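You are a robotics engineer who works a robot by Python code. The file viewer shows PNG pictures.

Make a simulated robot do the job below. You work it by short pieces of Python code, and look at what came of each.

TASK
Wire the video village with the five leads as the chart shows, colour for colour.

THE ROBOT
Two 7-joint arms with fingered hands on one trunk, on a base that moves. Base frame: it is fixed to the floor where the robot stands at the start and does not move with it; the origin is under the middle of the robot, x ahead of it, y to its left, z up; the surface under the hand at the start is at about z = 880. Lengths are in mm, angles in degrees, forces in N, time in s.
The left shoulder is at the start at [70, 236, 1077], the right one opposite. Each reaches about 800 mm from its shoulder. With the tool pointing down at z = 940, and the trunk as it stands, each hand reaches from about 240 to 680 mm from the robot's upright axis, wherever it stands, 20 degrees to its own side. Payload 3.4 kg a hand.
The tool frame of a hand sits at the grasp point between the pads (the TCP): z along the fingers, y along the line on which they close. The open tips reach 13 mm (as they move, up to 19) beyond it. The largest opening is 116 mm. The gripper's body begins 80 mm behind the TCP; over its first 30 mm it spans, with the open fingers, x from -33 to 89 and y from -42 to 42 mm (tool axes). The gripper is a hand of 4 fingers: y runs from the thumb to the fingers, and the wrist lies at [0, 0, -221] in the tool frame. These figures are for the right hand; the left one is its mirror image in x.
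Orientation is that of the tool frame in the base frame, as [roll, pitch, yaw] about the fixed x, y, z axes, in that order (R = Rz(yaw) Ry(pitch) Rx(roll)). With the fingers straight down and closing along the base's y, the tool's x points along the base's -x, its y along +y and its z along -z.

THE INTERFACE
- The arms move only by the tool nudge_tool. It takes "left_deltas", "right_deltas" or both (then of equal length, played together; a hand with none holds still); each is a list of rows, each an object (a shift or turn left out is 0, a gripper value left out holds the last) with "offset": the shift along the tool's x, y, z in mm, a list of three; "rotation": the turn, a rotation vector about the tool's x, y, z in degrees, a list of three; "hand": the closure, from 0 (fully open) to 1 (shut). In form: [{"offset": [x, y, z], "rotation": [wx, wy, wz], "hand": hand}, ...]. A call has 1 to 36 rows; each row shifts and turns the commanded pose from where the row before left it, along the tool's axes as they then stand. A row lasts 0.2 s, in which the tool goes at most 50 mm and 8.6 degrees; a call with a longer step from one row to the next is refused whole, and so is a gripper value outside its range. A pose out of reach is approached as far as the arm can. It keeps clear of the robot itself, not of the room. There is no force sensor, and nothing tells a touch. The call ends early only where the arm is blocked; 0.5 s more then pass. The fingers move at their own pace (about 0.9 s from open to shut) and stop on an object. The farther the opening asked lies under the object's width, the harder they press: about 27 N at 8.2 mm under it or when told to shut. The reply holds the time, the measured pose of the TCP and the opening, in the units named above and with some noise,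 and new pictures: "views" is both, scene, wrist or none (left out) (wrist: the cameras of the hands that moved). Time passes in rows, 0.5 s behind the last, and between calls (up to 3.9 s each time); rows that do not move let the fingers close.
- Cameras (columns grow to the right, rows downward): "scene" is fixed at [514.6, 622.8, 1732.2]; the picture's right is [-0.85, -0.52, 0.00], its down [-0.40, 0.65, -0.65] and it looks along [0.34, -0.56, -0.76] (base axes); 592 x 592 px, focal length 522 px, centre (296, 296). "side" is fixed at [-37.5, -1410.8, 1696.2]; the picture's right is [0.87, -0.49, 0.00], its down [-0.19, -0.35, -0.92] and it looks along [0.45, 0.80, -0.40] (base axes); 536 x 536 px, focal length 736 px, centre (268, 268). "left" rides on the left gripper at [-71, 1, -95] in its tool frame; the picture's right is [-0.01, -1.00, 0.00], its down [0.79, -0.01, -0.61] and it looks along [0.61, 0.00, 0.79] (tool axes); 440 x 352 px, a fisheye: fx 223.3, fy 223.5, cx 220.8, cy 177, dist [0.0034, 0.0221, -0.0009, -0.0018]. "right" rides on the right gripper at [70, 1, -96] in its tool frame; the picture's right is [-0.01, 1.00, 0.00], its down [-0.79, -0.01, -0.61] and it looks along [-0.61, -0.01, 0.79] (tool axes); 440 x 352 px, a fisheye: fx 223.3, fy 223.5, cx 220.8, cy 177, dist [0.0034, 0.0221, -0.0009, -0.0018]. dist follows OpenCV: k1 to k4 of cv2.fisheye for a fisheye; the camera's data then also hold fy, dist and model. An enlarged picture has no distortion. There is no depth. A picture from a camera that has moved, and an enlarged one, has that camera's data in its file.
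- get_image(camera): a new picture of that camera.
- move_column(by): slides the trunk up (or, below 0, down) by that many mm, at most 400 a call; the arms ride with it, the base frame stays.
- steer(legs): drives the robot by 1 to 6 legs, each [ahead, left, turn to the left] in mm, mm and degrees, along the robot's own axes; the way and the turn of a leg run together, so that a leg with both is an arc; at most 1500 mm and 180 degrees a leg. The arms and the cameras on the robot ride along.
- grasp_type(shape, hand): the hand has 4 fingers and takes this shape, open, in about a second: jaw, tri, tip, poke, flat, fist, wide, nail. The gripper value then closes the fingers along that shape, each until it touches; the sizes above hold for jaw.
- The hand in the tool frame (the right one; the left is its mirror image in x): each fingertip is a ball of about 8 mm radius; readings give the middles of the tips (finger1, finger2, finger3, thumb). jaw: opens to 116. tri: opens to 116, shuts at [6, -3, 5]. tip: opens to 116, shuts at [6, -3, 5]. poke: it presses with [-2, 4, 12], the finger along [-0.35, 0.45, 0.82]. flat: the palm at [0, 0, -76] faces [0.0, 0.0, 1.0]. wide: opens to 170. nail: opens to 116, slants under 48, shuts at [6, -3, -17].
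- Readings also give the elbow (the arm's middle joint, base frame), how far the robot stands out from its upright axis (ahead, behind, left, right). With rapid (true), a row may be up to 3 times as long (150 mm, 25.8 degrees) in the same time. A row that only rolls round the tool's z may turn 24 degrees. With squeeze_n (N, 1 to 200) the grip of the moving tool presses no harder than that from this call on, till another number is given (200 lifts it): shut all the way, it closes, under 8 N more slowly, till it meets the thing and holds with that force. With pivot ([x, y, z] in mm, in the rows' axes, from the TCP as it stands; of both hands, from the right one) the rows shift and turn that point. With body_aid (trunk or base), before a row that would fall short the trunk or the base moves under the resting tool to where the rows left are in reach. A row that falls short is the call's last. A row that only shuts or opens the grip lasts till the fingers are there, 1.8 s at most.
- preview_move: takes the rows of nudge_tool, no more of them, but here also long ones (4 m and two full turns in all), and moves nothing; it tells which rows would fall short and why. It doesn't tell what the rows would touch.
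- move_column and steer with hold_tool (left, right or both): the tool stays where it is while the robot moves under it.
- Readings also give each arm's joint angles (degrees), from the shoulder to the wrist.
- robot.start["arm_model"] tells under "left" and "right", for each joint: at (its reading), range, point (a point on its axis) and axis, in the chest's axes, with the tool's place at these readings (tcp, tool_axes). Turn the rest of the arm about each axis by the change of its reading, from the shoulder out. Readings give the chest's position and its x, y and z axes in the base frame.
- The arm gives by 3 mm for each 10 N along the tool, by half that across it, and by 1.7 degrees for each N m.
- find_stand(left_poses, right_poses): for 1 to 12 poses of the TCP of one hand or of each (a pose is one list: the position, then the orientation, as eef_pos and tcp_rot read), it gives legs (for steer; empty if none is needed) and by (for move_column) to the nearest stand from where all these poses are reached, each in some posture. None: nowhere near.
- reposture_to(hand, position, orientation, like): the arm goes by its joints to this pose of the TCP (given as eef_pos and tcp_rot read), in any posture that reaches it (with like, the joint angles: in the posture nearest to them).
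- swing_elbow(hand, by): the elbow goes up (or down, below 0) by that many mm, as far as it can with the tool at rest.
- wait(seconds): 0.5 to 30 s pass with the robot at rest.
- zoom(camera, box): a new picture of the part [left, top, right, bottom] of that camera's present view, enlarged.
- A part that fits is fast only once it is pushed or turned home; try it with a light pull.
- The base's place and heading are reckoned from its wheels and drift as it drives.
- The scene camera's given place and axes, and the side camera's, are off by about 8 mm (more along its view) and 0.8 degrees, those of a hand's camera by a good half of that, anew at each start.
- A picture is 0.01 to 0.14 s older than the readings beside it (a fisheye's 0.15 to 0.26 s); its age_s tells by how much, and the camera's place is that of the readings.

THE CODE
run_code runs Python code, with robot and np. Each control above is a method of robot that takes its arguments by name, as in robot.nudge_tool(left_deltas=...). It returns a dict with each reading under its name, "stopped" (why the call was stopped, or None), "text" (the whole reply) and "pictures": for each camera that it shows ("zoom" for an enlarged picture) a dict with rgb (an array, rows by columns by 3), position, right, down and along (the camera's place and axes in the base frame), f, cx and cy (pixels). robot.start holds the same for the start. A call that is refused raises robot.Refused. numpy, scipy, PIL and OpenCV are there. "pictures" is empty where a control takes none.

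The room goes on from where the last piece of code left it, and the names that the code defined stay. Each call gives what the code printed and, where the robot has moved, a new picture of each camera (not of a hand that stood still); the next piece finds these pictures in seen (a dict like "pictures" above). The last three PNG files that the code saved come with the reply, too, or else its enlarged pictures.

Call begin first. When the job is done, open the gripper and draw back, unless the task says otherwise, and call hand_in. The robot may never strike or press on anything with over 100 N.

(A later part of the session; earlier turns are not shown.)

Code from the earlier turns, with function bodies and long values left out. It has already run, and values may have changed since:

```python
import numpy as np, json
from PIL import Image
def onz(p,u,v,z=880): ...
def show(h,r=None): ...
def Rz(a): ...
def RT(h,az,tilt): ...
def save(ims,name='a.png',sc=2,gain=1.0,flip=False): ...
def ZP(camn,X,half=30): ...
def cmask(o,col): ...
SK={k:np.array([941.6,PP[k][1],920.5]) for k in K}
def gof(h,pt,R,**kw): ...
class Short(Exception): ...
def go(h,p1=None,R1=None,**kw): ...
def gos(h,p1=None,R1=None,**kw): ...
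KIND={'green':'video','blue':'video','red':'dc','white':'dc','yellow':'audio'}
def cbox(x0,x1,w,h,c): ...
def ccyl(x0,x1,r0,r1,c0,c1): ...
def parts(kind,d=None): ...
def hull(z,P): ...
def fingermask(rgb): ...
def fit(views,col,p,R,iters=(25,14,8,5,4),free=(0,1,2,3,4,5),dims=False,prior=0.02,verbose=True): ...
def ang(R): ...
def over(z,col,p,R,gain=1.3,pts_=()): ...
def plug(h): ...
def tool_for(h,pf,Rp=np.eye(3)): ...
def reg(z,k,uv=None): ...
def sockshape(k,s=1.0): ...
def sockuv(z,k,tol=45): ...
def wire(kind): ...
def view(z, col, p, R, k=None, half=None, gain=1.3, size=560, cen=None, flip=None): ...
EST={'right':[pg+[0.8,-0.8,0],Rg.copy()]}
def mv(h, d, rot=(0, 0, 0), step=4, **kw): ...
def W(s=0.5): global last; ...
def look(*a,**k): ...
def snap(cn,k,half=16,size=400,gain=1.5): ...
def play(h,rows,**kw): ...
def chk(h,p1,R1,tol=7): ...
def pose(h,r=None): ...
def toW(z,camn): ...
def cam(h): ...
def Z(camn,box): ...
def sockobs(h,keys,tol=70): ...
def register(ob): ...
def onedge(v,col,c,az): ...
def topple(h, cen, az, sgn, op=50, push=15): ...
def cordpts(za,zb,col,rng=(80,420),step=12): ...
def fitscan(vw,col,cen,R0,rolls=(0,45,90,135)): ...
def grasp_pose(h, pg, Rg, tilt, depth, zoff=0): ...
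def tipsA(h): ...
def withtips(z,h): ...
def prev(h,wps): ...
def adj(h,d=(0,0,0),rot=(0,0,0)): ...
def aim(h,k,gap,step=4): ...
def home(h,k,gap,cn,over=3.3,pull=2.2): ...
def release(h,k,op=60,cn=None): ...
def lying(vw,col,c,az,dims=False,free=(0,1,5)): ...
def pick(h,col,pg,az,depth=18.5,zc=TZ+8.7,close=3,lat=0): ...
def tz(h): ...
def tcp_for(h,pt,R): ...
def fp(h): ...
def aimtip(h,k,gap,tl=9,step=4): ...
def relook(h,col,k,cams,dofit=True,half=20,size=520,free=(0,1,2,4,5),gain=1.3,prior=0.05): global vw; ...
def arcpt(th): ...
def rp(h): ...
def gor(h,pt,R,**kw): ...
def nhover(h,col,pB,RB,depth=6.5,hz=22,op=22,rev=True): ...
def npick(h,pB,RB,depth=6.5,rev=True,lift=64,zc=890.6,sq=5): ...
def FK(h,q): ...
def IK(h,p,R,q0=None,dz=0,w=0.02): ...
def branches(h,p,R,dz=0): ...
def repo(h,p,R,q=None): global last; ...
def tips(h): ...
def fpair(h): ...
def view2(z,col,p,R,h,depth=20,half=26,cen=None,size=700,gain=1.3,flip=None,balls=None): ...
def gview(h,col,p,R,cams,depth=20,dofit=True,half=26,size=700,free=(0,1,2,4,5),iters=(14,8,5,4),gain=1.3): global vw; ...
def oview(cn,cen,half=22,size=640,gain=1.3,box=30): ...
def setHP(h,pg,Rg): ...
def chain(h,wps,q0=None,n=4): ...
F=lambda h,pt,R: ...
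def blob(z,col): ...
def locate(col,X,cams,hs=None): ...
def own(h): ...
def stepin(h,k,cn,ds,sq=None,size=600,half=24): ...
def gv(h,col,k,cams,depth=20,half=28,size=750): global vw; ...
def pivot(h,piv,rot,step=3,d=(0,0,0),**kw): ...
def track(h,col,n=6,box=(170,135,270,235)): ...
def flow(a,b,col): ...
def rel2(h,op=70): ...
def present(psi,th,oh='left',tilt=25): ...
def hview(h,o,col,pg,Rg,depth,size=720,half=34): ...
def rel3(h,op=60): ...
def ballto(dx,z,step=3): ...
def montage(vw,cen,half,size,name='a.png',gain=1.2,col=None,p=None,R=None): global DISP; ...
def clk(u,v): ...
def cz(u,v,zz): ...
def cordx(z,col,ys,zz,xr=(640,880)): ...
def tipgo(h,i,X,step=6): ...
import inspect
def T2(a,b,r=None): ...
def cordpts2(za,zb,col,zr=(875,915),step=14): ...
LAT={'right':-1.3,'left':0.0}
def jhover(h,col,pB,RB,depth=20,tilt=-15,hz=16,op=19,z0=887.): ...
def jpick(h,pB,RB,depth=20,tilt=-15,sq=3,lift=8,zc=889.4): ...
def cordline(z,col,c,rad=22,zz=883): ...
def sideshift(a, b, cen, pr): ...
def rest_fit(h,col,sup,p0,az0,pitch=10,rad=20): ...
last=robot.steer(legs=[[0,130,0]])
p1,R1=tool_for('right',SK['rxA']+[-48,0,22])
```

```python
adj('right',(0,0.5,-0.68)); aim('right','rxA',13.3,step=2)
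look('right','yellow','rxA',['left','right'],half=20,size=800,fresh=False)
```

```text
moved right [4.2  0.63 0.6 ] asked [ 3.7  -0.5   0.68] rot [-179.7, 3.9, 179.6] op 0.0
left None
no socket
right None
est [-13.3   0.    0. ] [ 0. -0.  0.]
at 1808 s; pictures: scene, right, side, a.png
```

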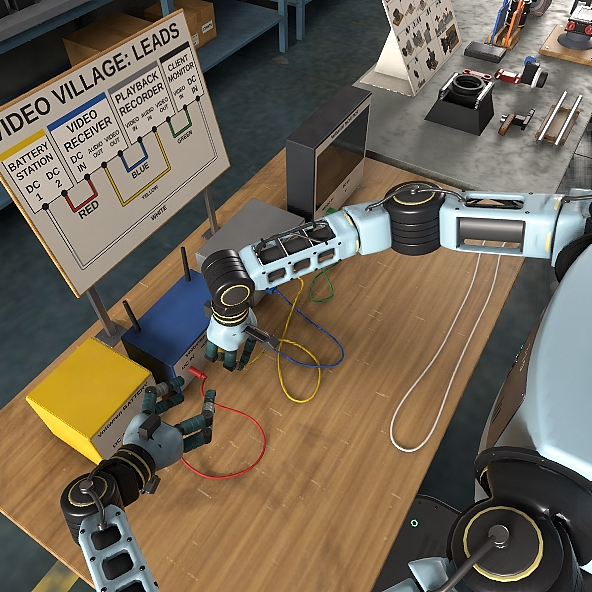

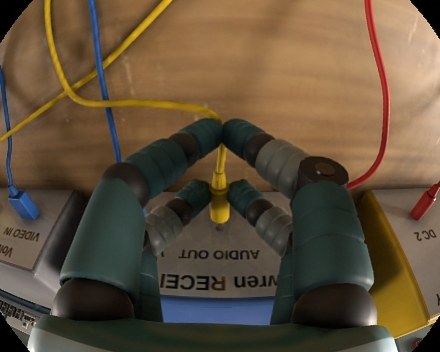

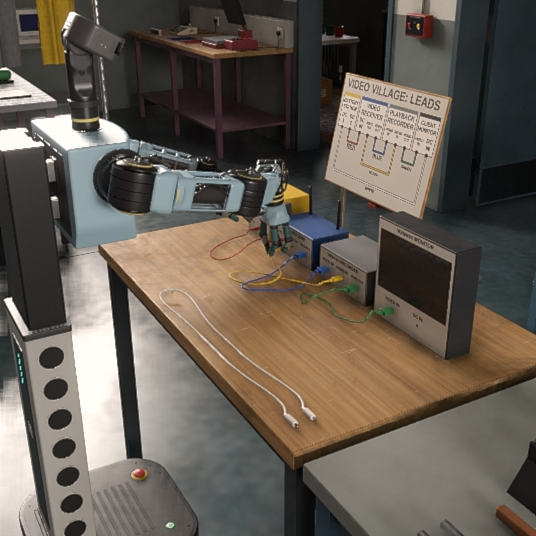

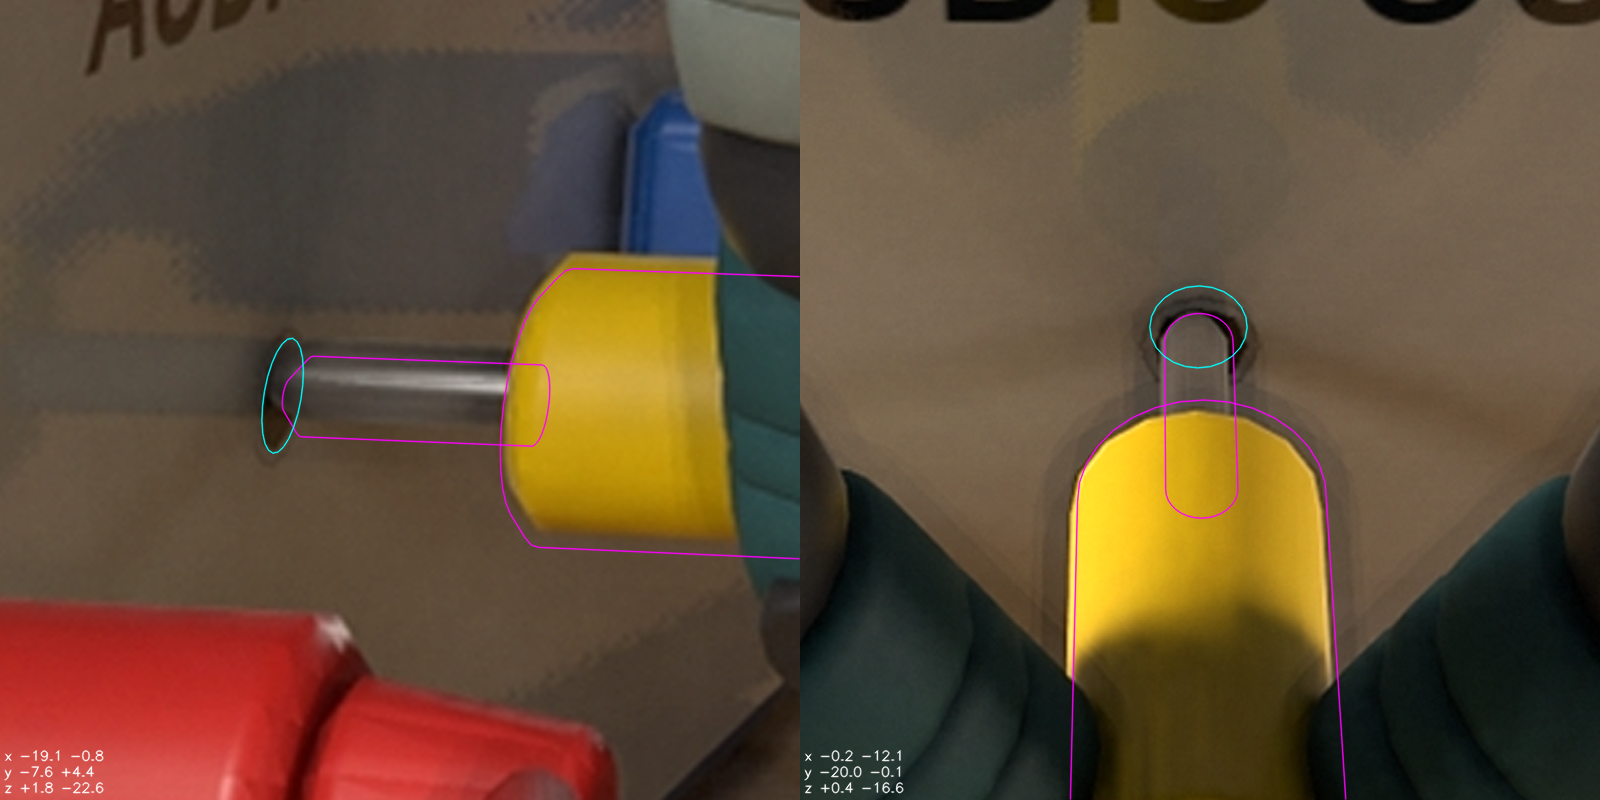

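```python
mv('right',[0,0,-0.7],step=1); 
stepin('right','rxA','left',[[3,0,0],[3,0,0],[3,0,0]],sq=[14,22,22])
```

```text
moved right [ 1.4   0.01 -0.2 ] asked [ 0.   0.  -0.7] rot [-179.6, 4.0, 179.7] op 0.0
moved right [0.5 0.4 0. ] asked [3. 0. 0.] rot [-179.6, 4.0, 179.7] op 0.0
moved right [ 2.7  -0.68  0.4 ] asked [3. 0. 0.] rot [-179.6, 4.0, 179.7] op 0.0
moved right [ 3.6   0.72 -0.2 ] asked [3. 0. 0.] rot [-179.6, 4.0, 179.6] op 0.0
1812.9 [[19.9, 7.6, 5.9], [-19.1, 10.7, 4.6], [-19.2, -10.4, 5.0], [18.0, -4.9, 4.9]]
at 1813 s; pictures: scene, right, side, a.png
```

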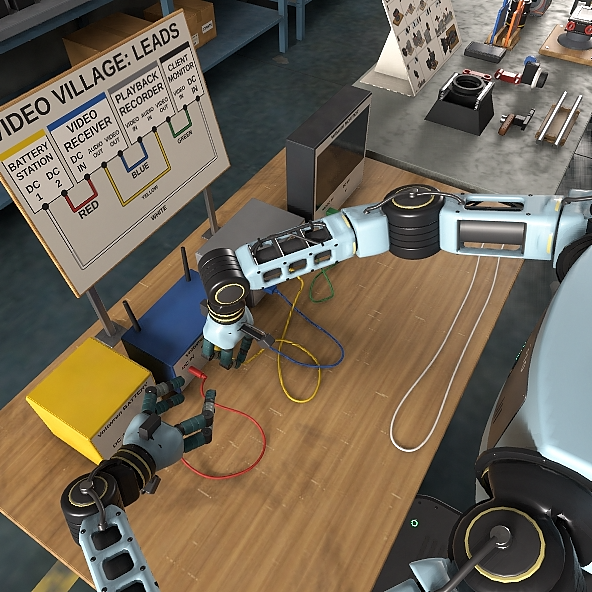

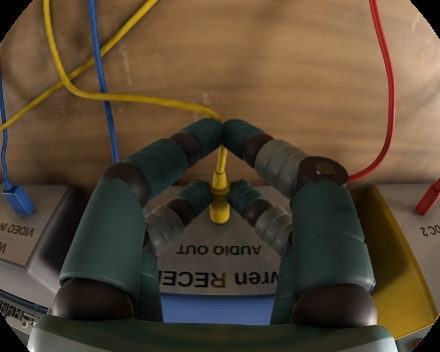

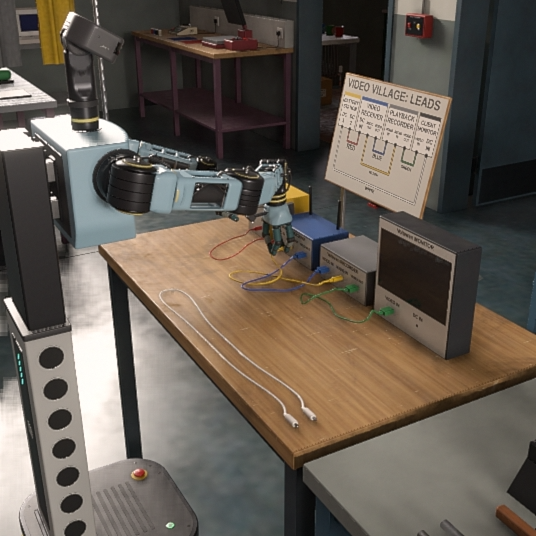

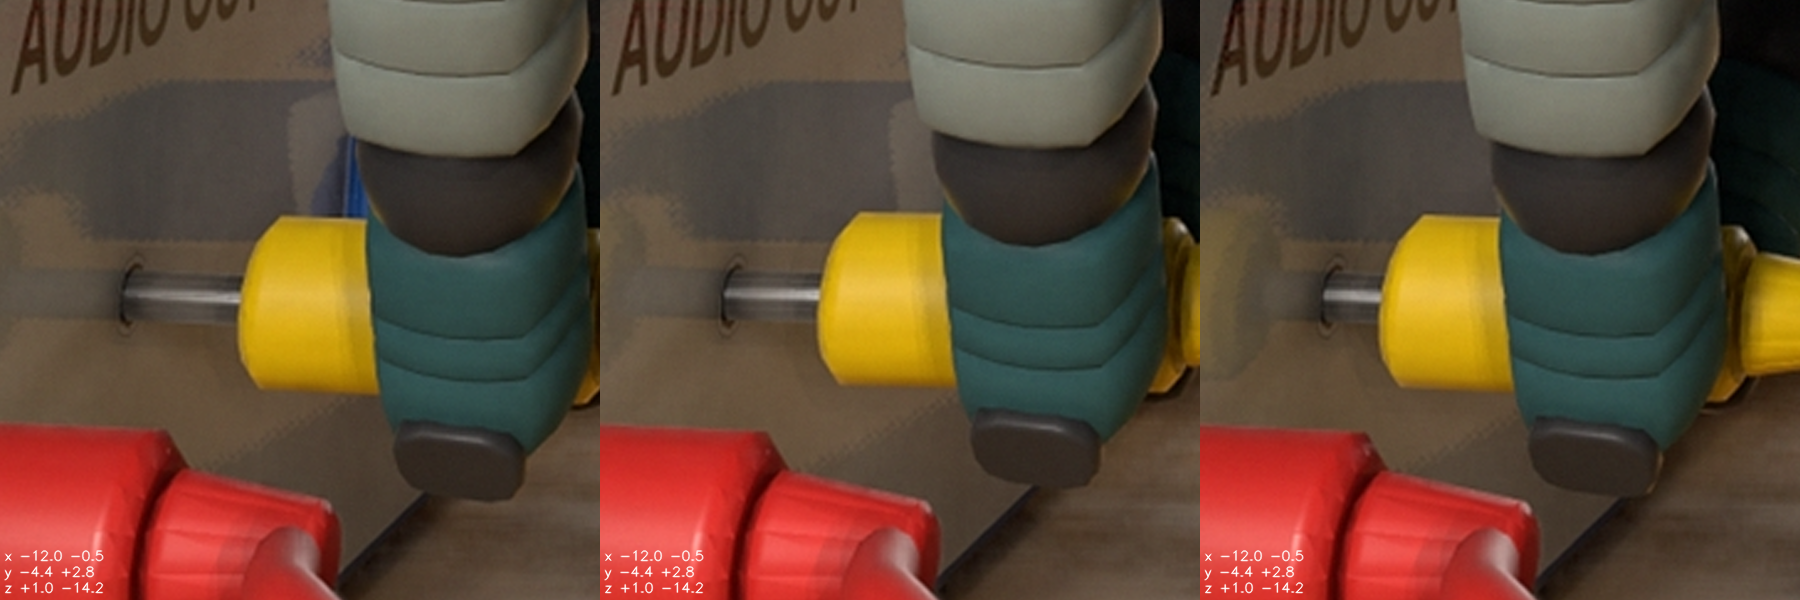

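```python
stepin('right','rxA','left',[[2.5,0,0],[2.5,0,0],[2.2,0,0]],sq=[24,24,24]); print(plug('right')[0]-SK['rxA'])
```

```text
moved right [ 0.2 -0.3  0.2] asked [2.5 0.  0. ] rot [-179.6, 3.9, 179.6] op 0.0
moved right [ 2.    0.41 -0.9 ] asked [2.5 0.  0. ] rot [-179.5, 3.8, 179.7] op 0.0
moved right [ 1.61 -1.29  0.5 ] asked [2.2 0.  0. ] rot [-179.6, 3.9, 179.7] op 0.0
1817.1 [[19.4, 7.3, 4.8], [-19.1, 10.7, 4.6], [-19.2, -10.4, 5.0], [18.9, -3.5, 3.6]]
[-1.86 -1.09 -1.02]
at 1817 s; pictures: scene, right, side, a.png
```

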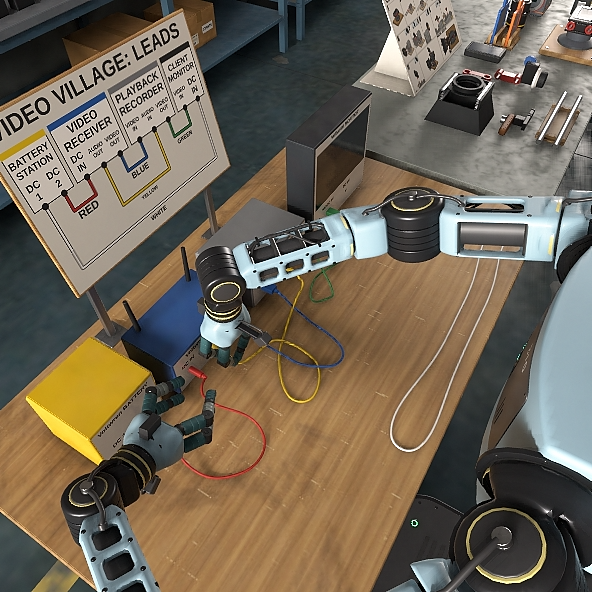

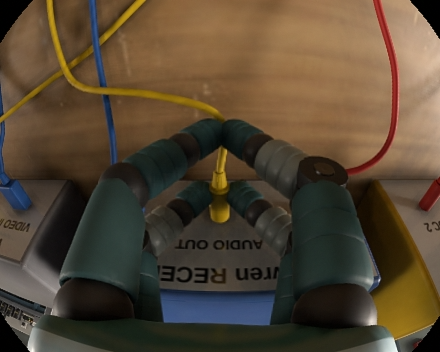

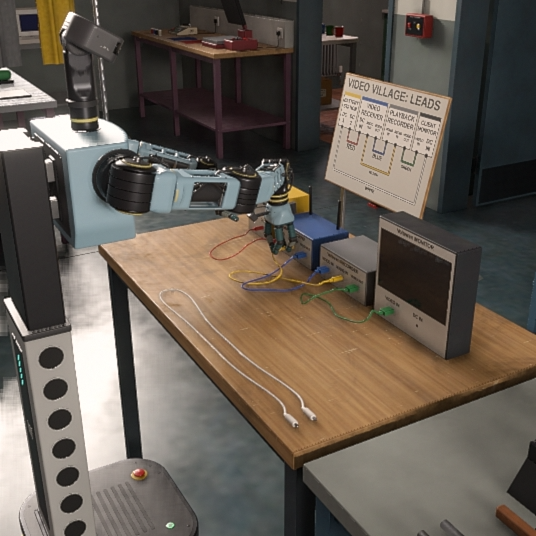

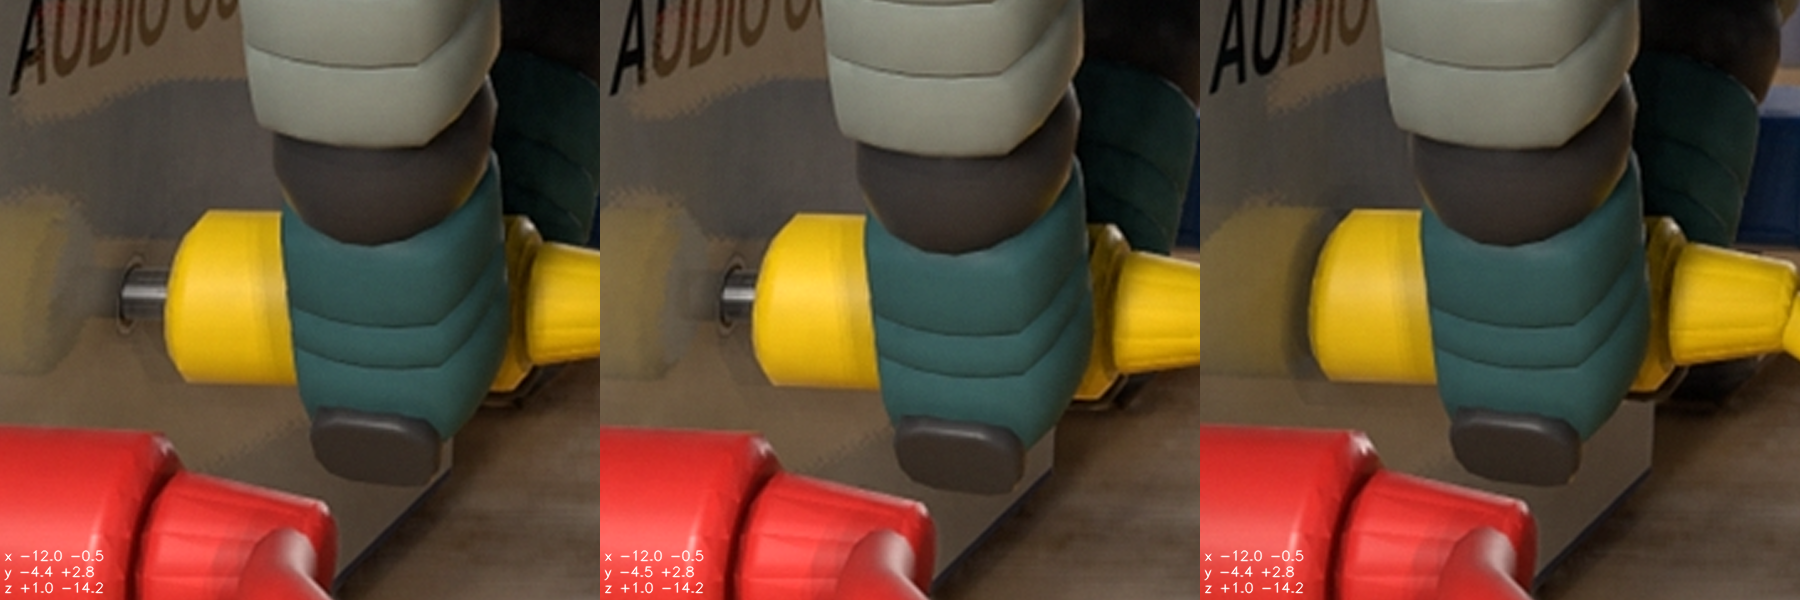

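```python
stepin('right','rxA','left',[[2.0,0,0],[-4.4,0,0],[-2.4,0,0]],sq=[24,24,24],half=20); print(plug('right')[0]-SK['rxA'])
```

```text
moved right [ 2.3  -0.79  0.7 ] asked [2. 0. 0.] rot [-179.5, 3.7, 179.9] op 0.0
moved right [-1.11  0.89 -1.4 ] asked [-4.4  0.   0. ] rot [-179.5, 3.8, 179.9] op 0.0
moved right [-0.4 -0.  -0.5] asked [-2.4  0.   0. ] rot [-179.4, 3.9, 179.7] op 0.0
1821.9 [[19.4, 7.3, 4.8], [-19.1, 10.7, 4.6], [-19.2, -10.4, 5.0], [18.9, -3.5, 3.6]]
[-1.26 -0.43 -2.05]
at 1822 s; pictures: scene, side, a.png
```

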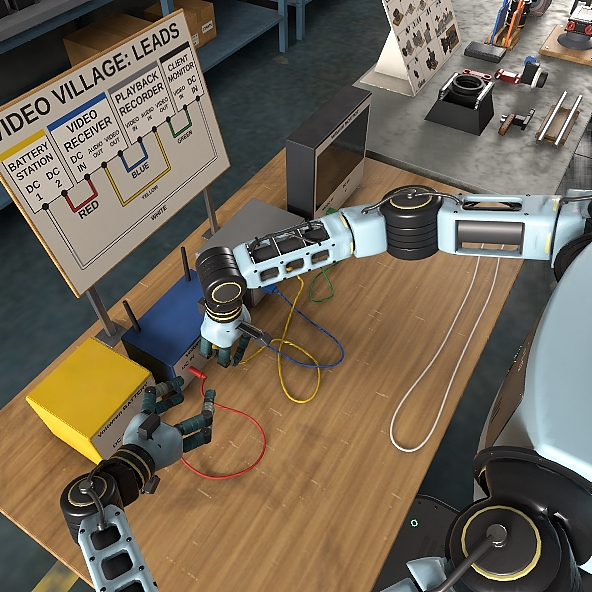

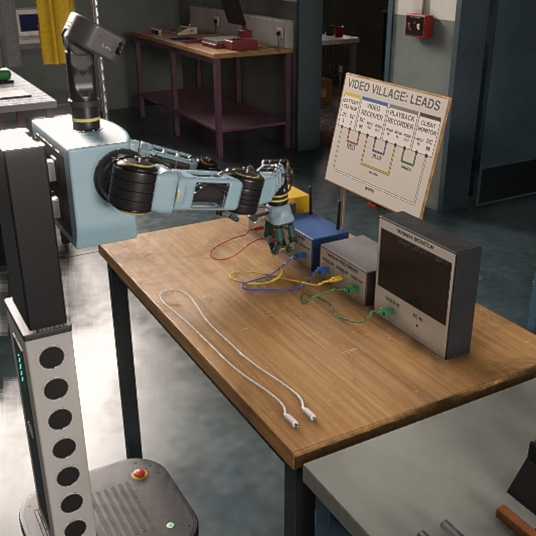

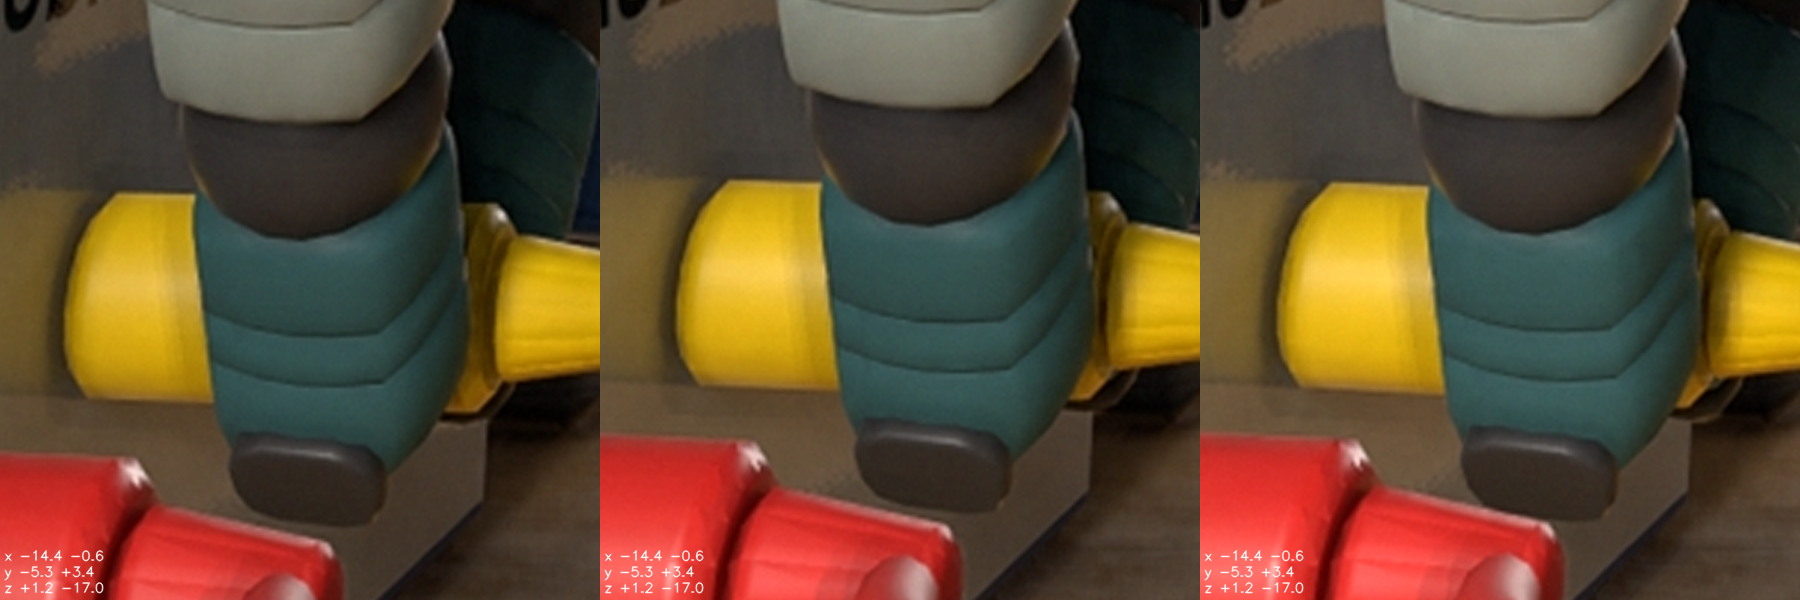

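```python
mv('right',[2.6,0,0],step=1.5); W(0.5)
rel3('right',op=46)
cen=SK['rxA']-[14,0,0]
Image.fromarray(np.hstack([oview('left',cen,26,600),oview('scene',cen,30,600,box=25),oview('right',cen,30,600,box=40)])).save('a.png')
```

```text
moved right [0.3 0.  0.2] asked [2.6 0.  0. ] rot [-179.5, 3.8, 179.8] op 0.0
moved right [-7.01  0.86 21.3 ] asked [-6.  0. 22.] rot [-179.5, 3.8, 179.8] op 46.0
moved right [-23.3   -0.54  49.3 ] asked [-25.   0.  50.] rot [-179.4, 3.8, 179.8] op 46.0
at 1830 s; pictures: scene, right, side, a.png
```

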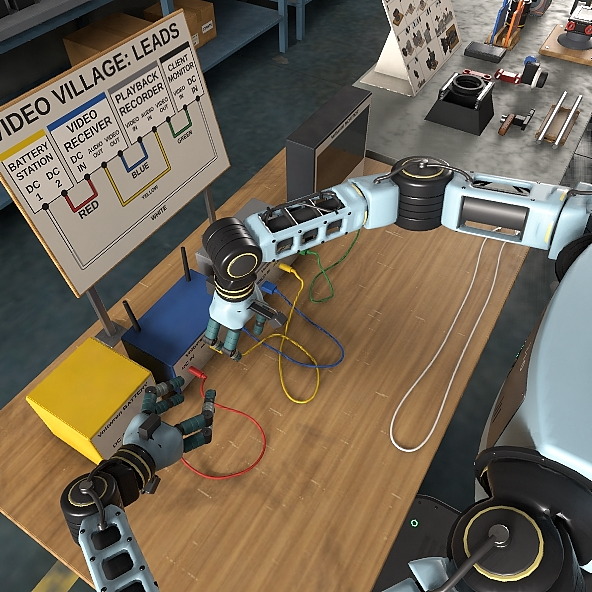

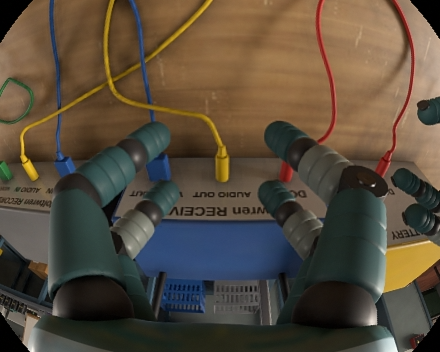

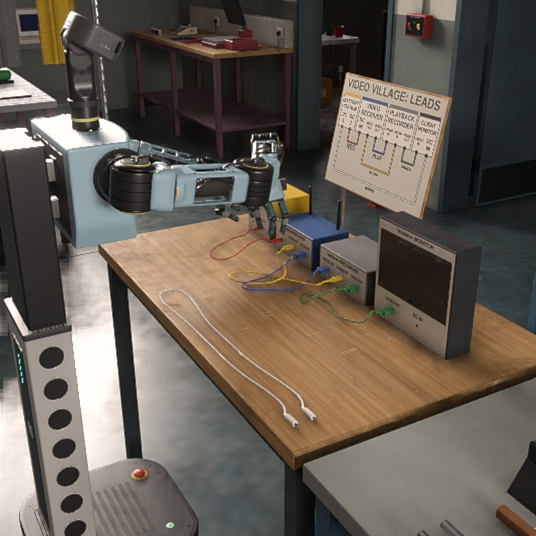

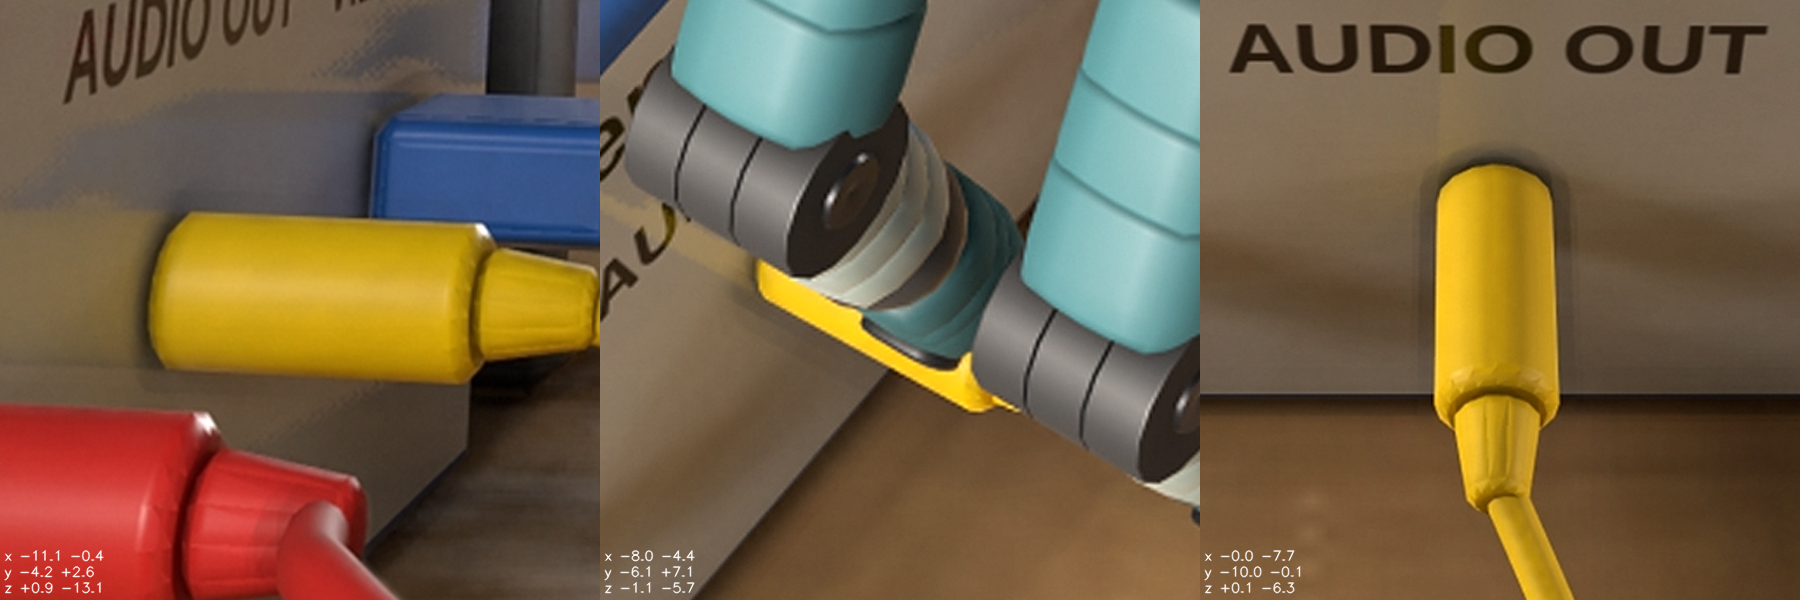

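```python
go('left',[800,450,1030],RT('left',-88,62)); go('left',[770,540,1010],RT('left',-92,60))
go('right',[790,200,1020],RT('right',-10,0)); W(0.6)
c=cam('right'); zr=ZP('right',np.array([770,360,883.]),80)
print(cordx(zr,'red',range(290,450,15),883,xr=(700,900)))
s=ZP('scene',np.array([770,370,883.]),70); print(cordx(s,'red',range(290,470,15),883,xr=(700,900)))
q=chain('right',[F('right',[700,-100,1000],RT('right',-60,-5)),F('right',[585,-425,950],RT('right',-90,-6)),F('right',[585,-425,891],RT('right',-90,-6)),F('right',[660,-420,900],RT('right',-20,-6)),F('right',[690,-300,900],RT('right',50,-6)),F('right',[680,-100,900],RT('right',70,-6)),F('right',[660,100,900],RT('right',70,-6)),F('right',[650,300,900],RT('right',60,-6)),F('right',[755,365,895],RT('right',10,-6))])
print('left'); q=chain('left',[F('left',[760,450,1000],RT('left',-60,10)),F('left',[755,365,891],RT('left',10,-3)),F('left',[920,455,921],RT('left',0,6))])
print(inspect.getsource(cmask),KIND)
```

```text
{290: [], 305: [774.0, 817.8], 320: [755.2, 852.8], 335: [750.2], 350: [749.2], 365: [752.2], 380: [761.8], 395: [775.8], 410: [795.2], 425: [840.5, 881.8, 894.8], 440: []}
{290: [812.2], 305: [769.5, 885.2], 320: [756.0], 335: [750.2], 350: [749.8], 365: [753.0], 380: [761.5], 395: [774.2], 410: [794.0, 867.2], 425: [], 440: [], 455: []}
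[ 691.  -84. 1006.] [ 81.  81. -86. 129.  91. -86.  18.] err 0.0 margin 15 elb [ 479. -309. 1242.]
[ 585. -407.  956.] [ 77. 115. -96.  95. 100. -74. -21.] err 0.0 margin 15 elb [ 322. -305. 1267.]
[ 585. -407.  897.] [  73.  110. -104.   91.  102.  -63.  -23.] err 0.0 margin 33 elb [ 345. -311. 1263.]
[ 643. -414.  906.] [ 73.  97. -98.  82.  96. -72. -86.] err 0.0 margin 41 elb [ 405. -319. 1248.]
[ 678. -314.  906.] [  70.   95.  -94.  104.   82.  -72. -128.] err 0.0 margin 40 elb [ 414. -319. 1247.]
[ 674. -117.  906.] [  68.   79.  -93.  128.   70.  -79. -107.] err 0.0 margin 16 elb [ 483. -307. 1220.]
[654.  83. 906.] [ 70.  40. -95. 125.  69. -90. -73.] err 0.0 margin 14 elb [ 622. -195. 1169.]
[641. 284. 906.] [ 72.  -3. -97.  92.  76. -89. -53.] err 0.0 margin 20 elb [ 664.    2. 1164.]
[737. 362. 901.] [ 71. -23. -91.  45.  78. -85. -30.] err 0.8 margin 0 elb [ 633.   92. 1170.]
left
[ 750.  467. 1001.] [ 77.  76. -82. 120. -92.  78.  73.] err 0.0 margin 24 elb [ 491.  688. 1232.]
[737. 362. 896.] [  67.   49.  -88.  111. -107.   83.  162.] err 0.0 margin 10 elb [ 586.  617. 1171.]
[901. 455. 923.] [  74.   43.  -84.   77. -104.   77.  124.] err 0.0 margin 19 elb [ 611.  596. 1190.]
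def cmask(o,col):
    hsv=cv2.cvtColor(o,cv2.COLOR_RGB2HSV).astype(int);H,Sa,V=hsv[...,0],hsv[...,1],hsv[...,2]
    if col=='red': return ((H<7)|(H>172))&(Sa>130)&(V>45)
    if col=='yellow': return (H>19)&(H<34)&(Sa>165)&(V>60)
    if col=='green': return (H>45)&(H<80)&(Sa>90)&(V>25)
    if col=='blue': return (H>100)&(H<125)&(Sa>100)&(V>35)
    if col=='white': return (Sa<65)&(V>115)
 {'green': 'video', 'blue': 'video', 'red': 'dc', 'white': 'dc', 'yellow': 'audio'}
at 1836 s; pictures: scene, right, left, side, 2629_zoom.png, 2630_zoom.png
```

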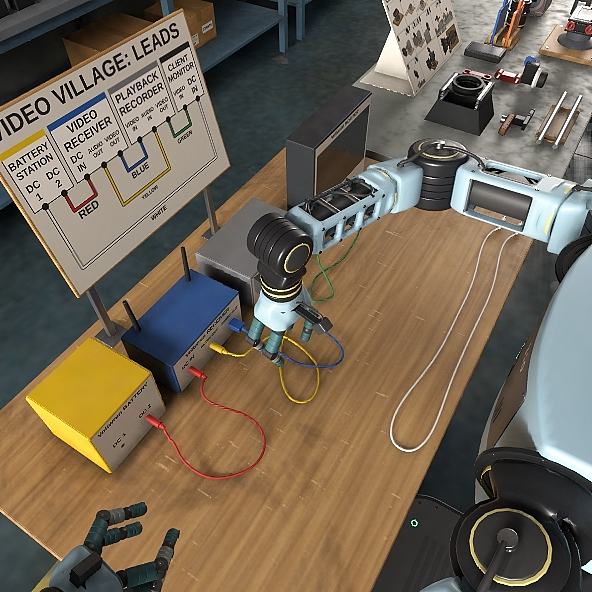

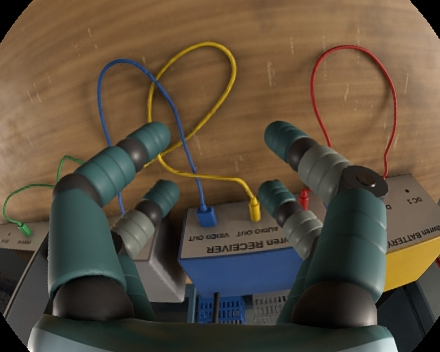

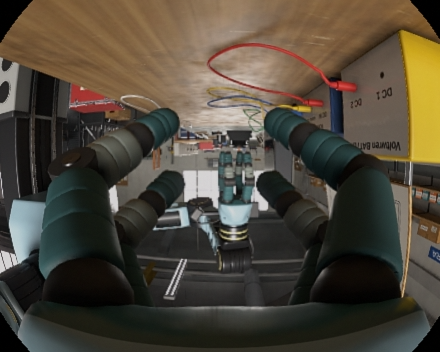

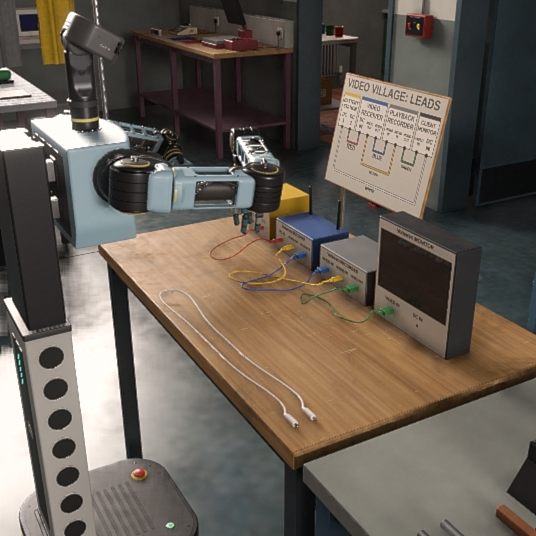

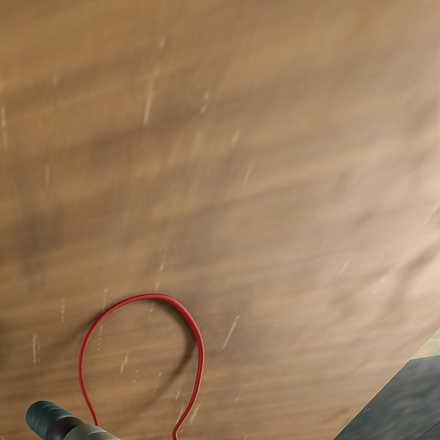

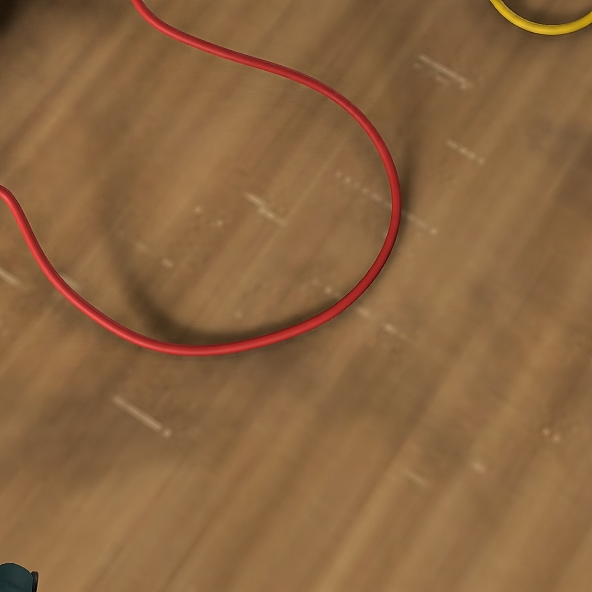

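```python
go('right',[730,0,1010],RT('right',-40,-3)); gof('right',[660,-250,990],RT('right',-75,-6)); gof('right',[580,-430,950],RT('right',-90,-6)); W(0.7)
z=ZP('right',np.array([565,-440,887.]),70); save([z],'a.png',1.8); show('right')
```

```text
right [574.5, -408.7, 957.1] [180.0, -5.8, 89.6] op 46.0 J [68.1, 116.2, -90.5, 96.0, 103.8, -71.2, -23.0] elb [319.2, -300.4, 1280.8] stop None
at 1844 s; pictures: scene, right, side, a.png
```

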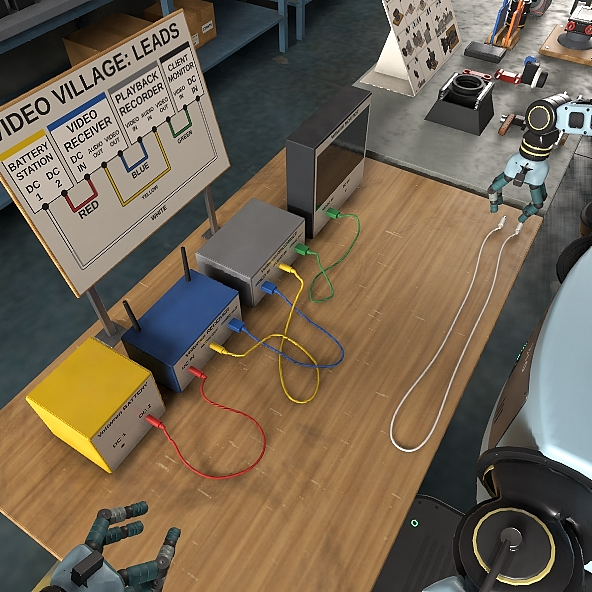

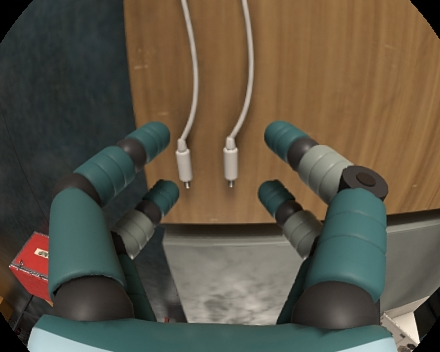

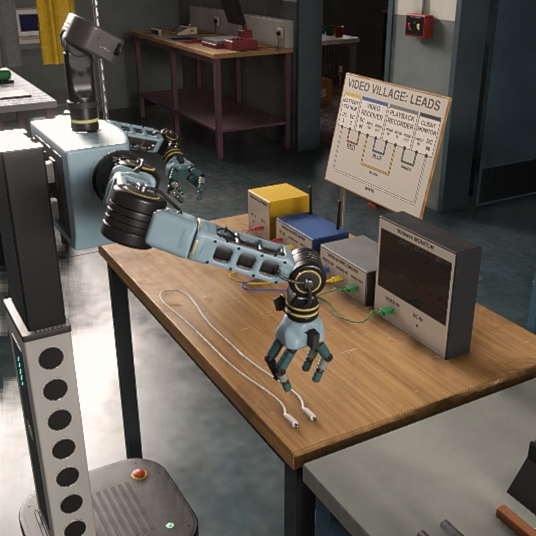

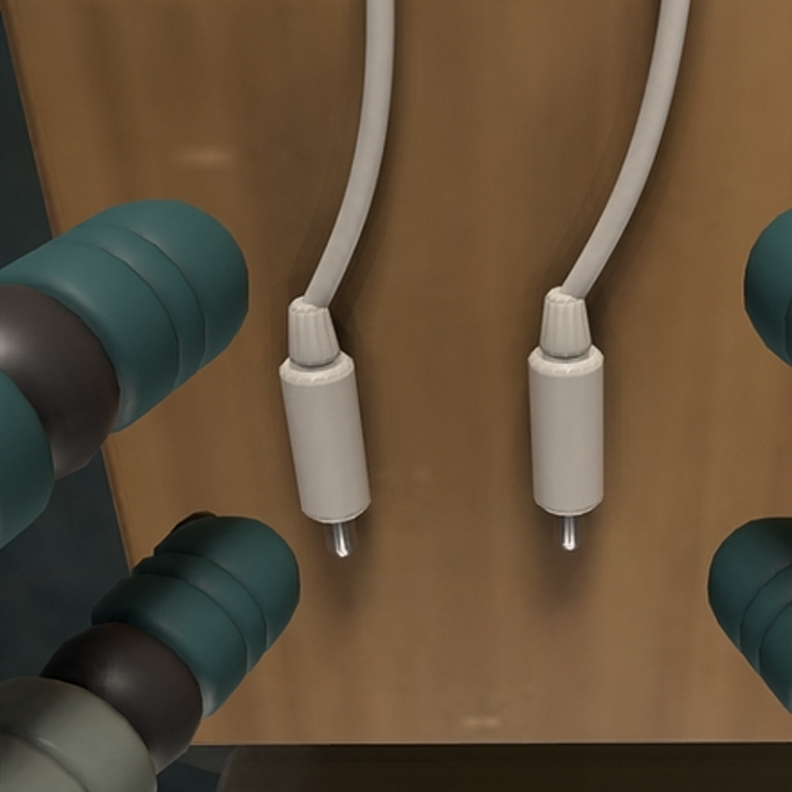

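```python
f1=onz(z,568/1.8,508/1.8,887); f2=onz(z,336/1.8,513/1.8,887); print(f1,f2)
pW1,RW1=fit([z],'white',f1,Rz(-90),iters=(25,14,8,5,4),free=(0,1,5))
pW2,RW2=fit([z],'white',f2,Rz(-87),iters=(25,14,8,5,4),free=(0,1,5))
pW1,RW1=jhover('right','white',pW1,RW1,depth=18,tilt=-16)
```

```text
[ 590.62 -458.82  887.  ] [ 550.78 -459.69  887.  ]
white front [ 590.69 -457.3   887.  ] az -88.1 pitch(up) 0.0 roll 0.0 n [72] rms 0.12 
white front [ 550.91 -458.62  887.  ] az -88.3 pitch(up) 0.0 roll 0.0 n [73] rms 0.10 
white front [ 589.44 -458.3   887.  ] az -87.9 pitch(up) 0.0 roll 0.0 n [116] rms 0.15 
shift [-1.25 -1.    0.  ] fp [ 590.74 -438.35  905.88] [[18.9, 17.1, 3.6], [-18.6, 17.8, 3.8], [-18.0, -16.5, 5.1], [19.0, -16.7, 5.3]]
at 1847 s; pictures: scene, right, side, a.png
```

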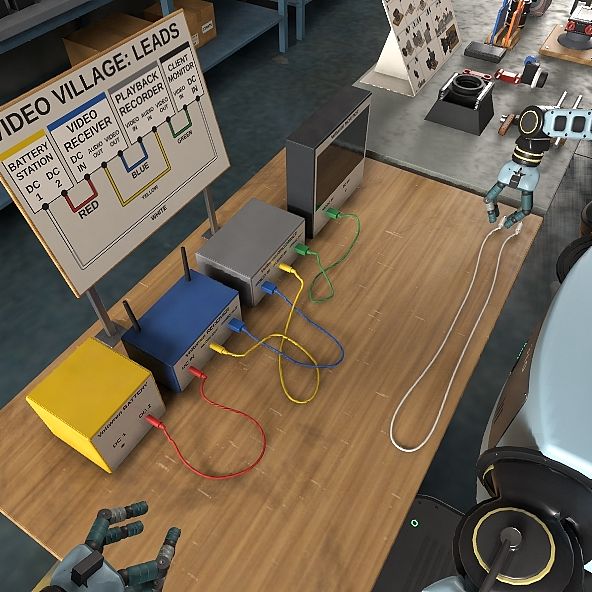

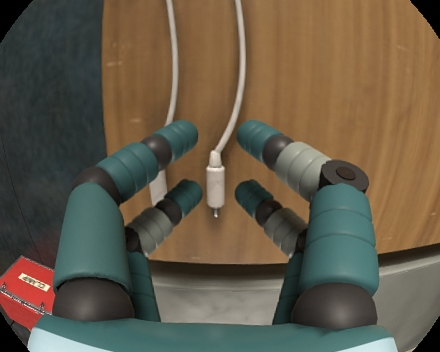

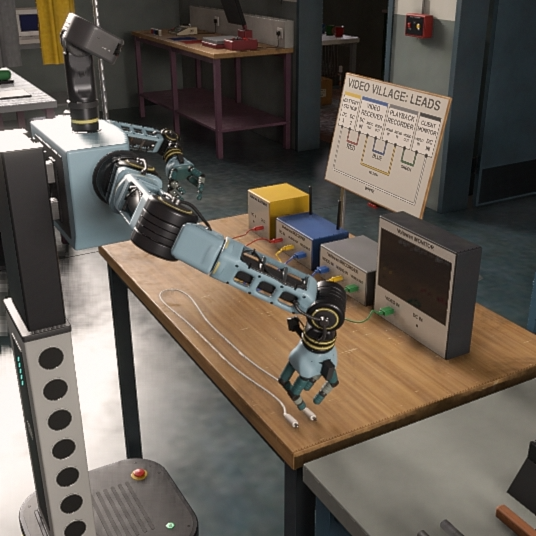

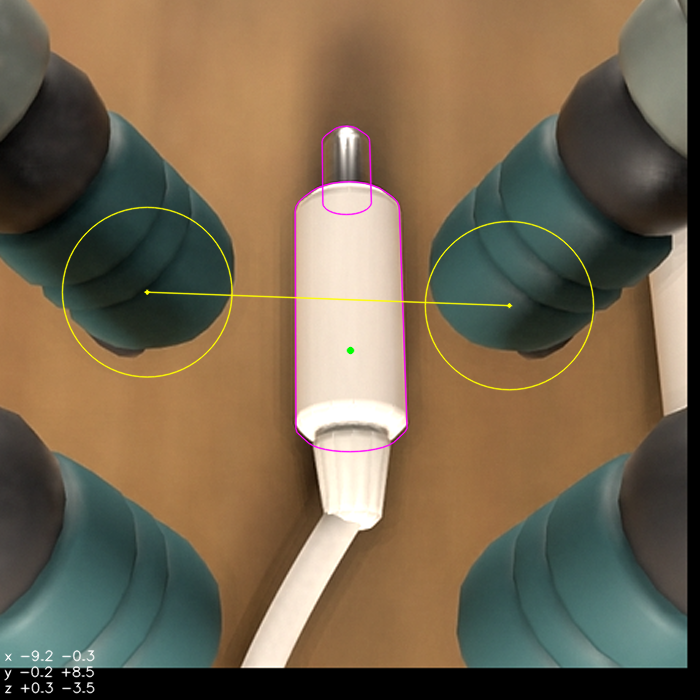

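```python
LAT['right']=-0.6
jpick('right',pW1,RW1,depth=18,tilt=-16,lift=9)
```

```text
err [-0.36  0.54 -0.48]
fp [ 587.35 -440.48  889.08]
op 0.1 [[18.7, 7.7, 3.6], [-18.0, 11.5, 5.0], [-19.1, -11.3, 5.0], [19.2, -4.6, 3.6]]
moved right [-0.8 -0.4  8. ] asked [0. 0. 9.] rot [-179.9, -16.2, 91.4] op 0.1
op 0.1 [[18.7, 7.7, 3.6], [-18.0, 11.5, 5.0], [-19.1, -11.3, 5.0], [19.2, -4.6, 3.6]]
at 1854 s; pictures: scene, right, side, a.png
```

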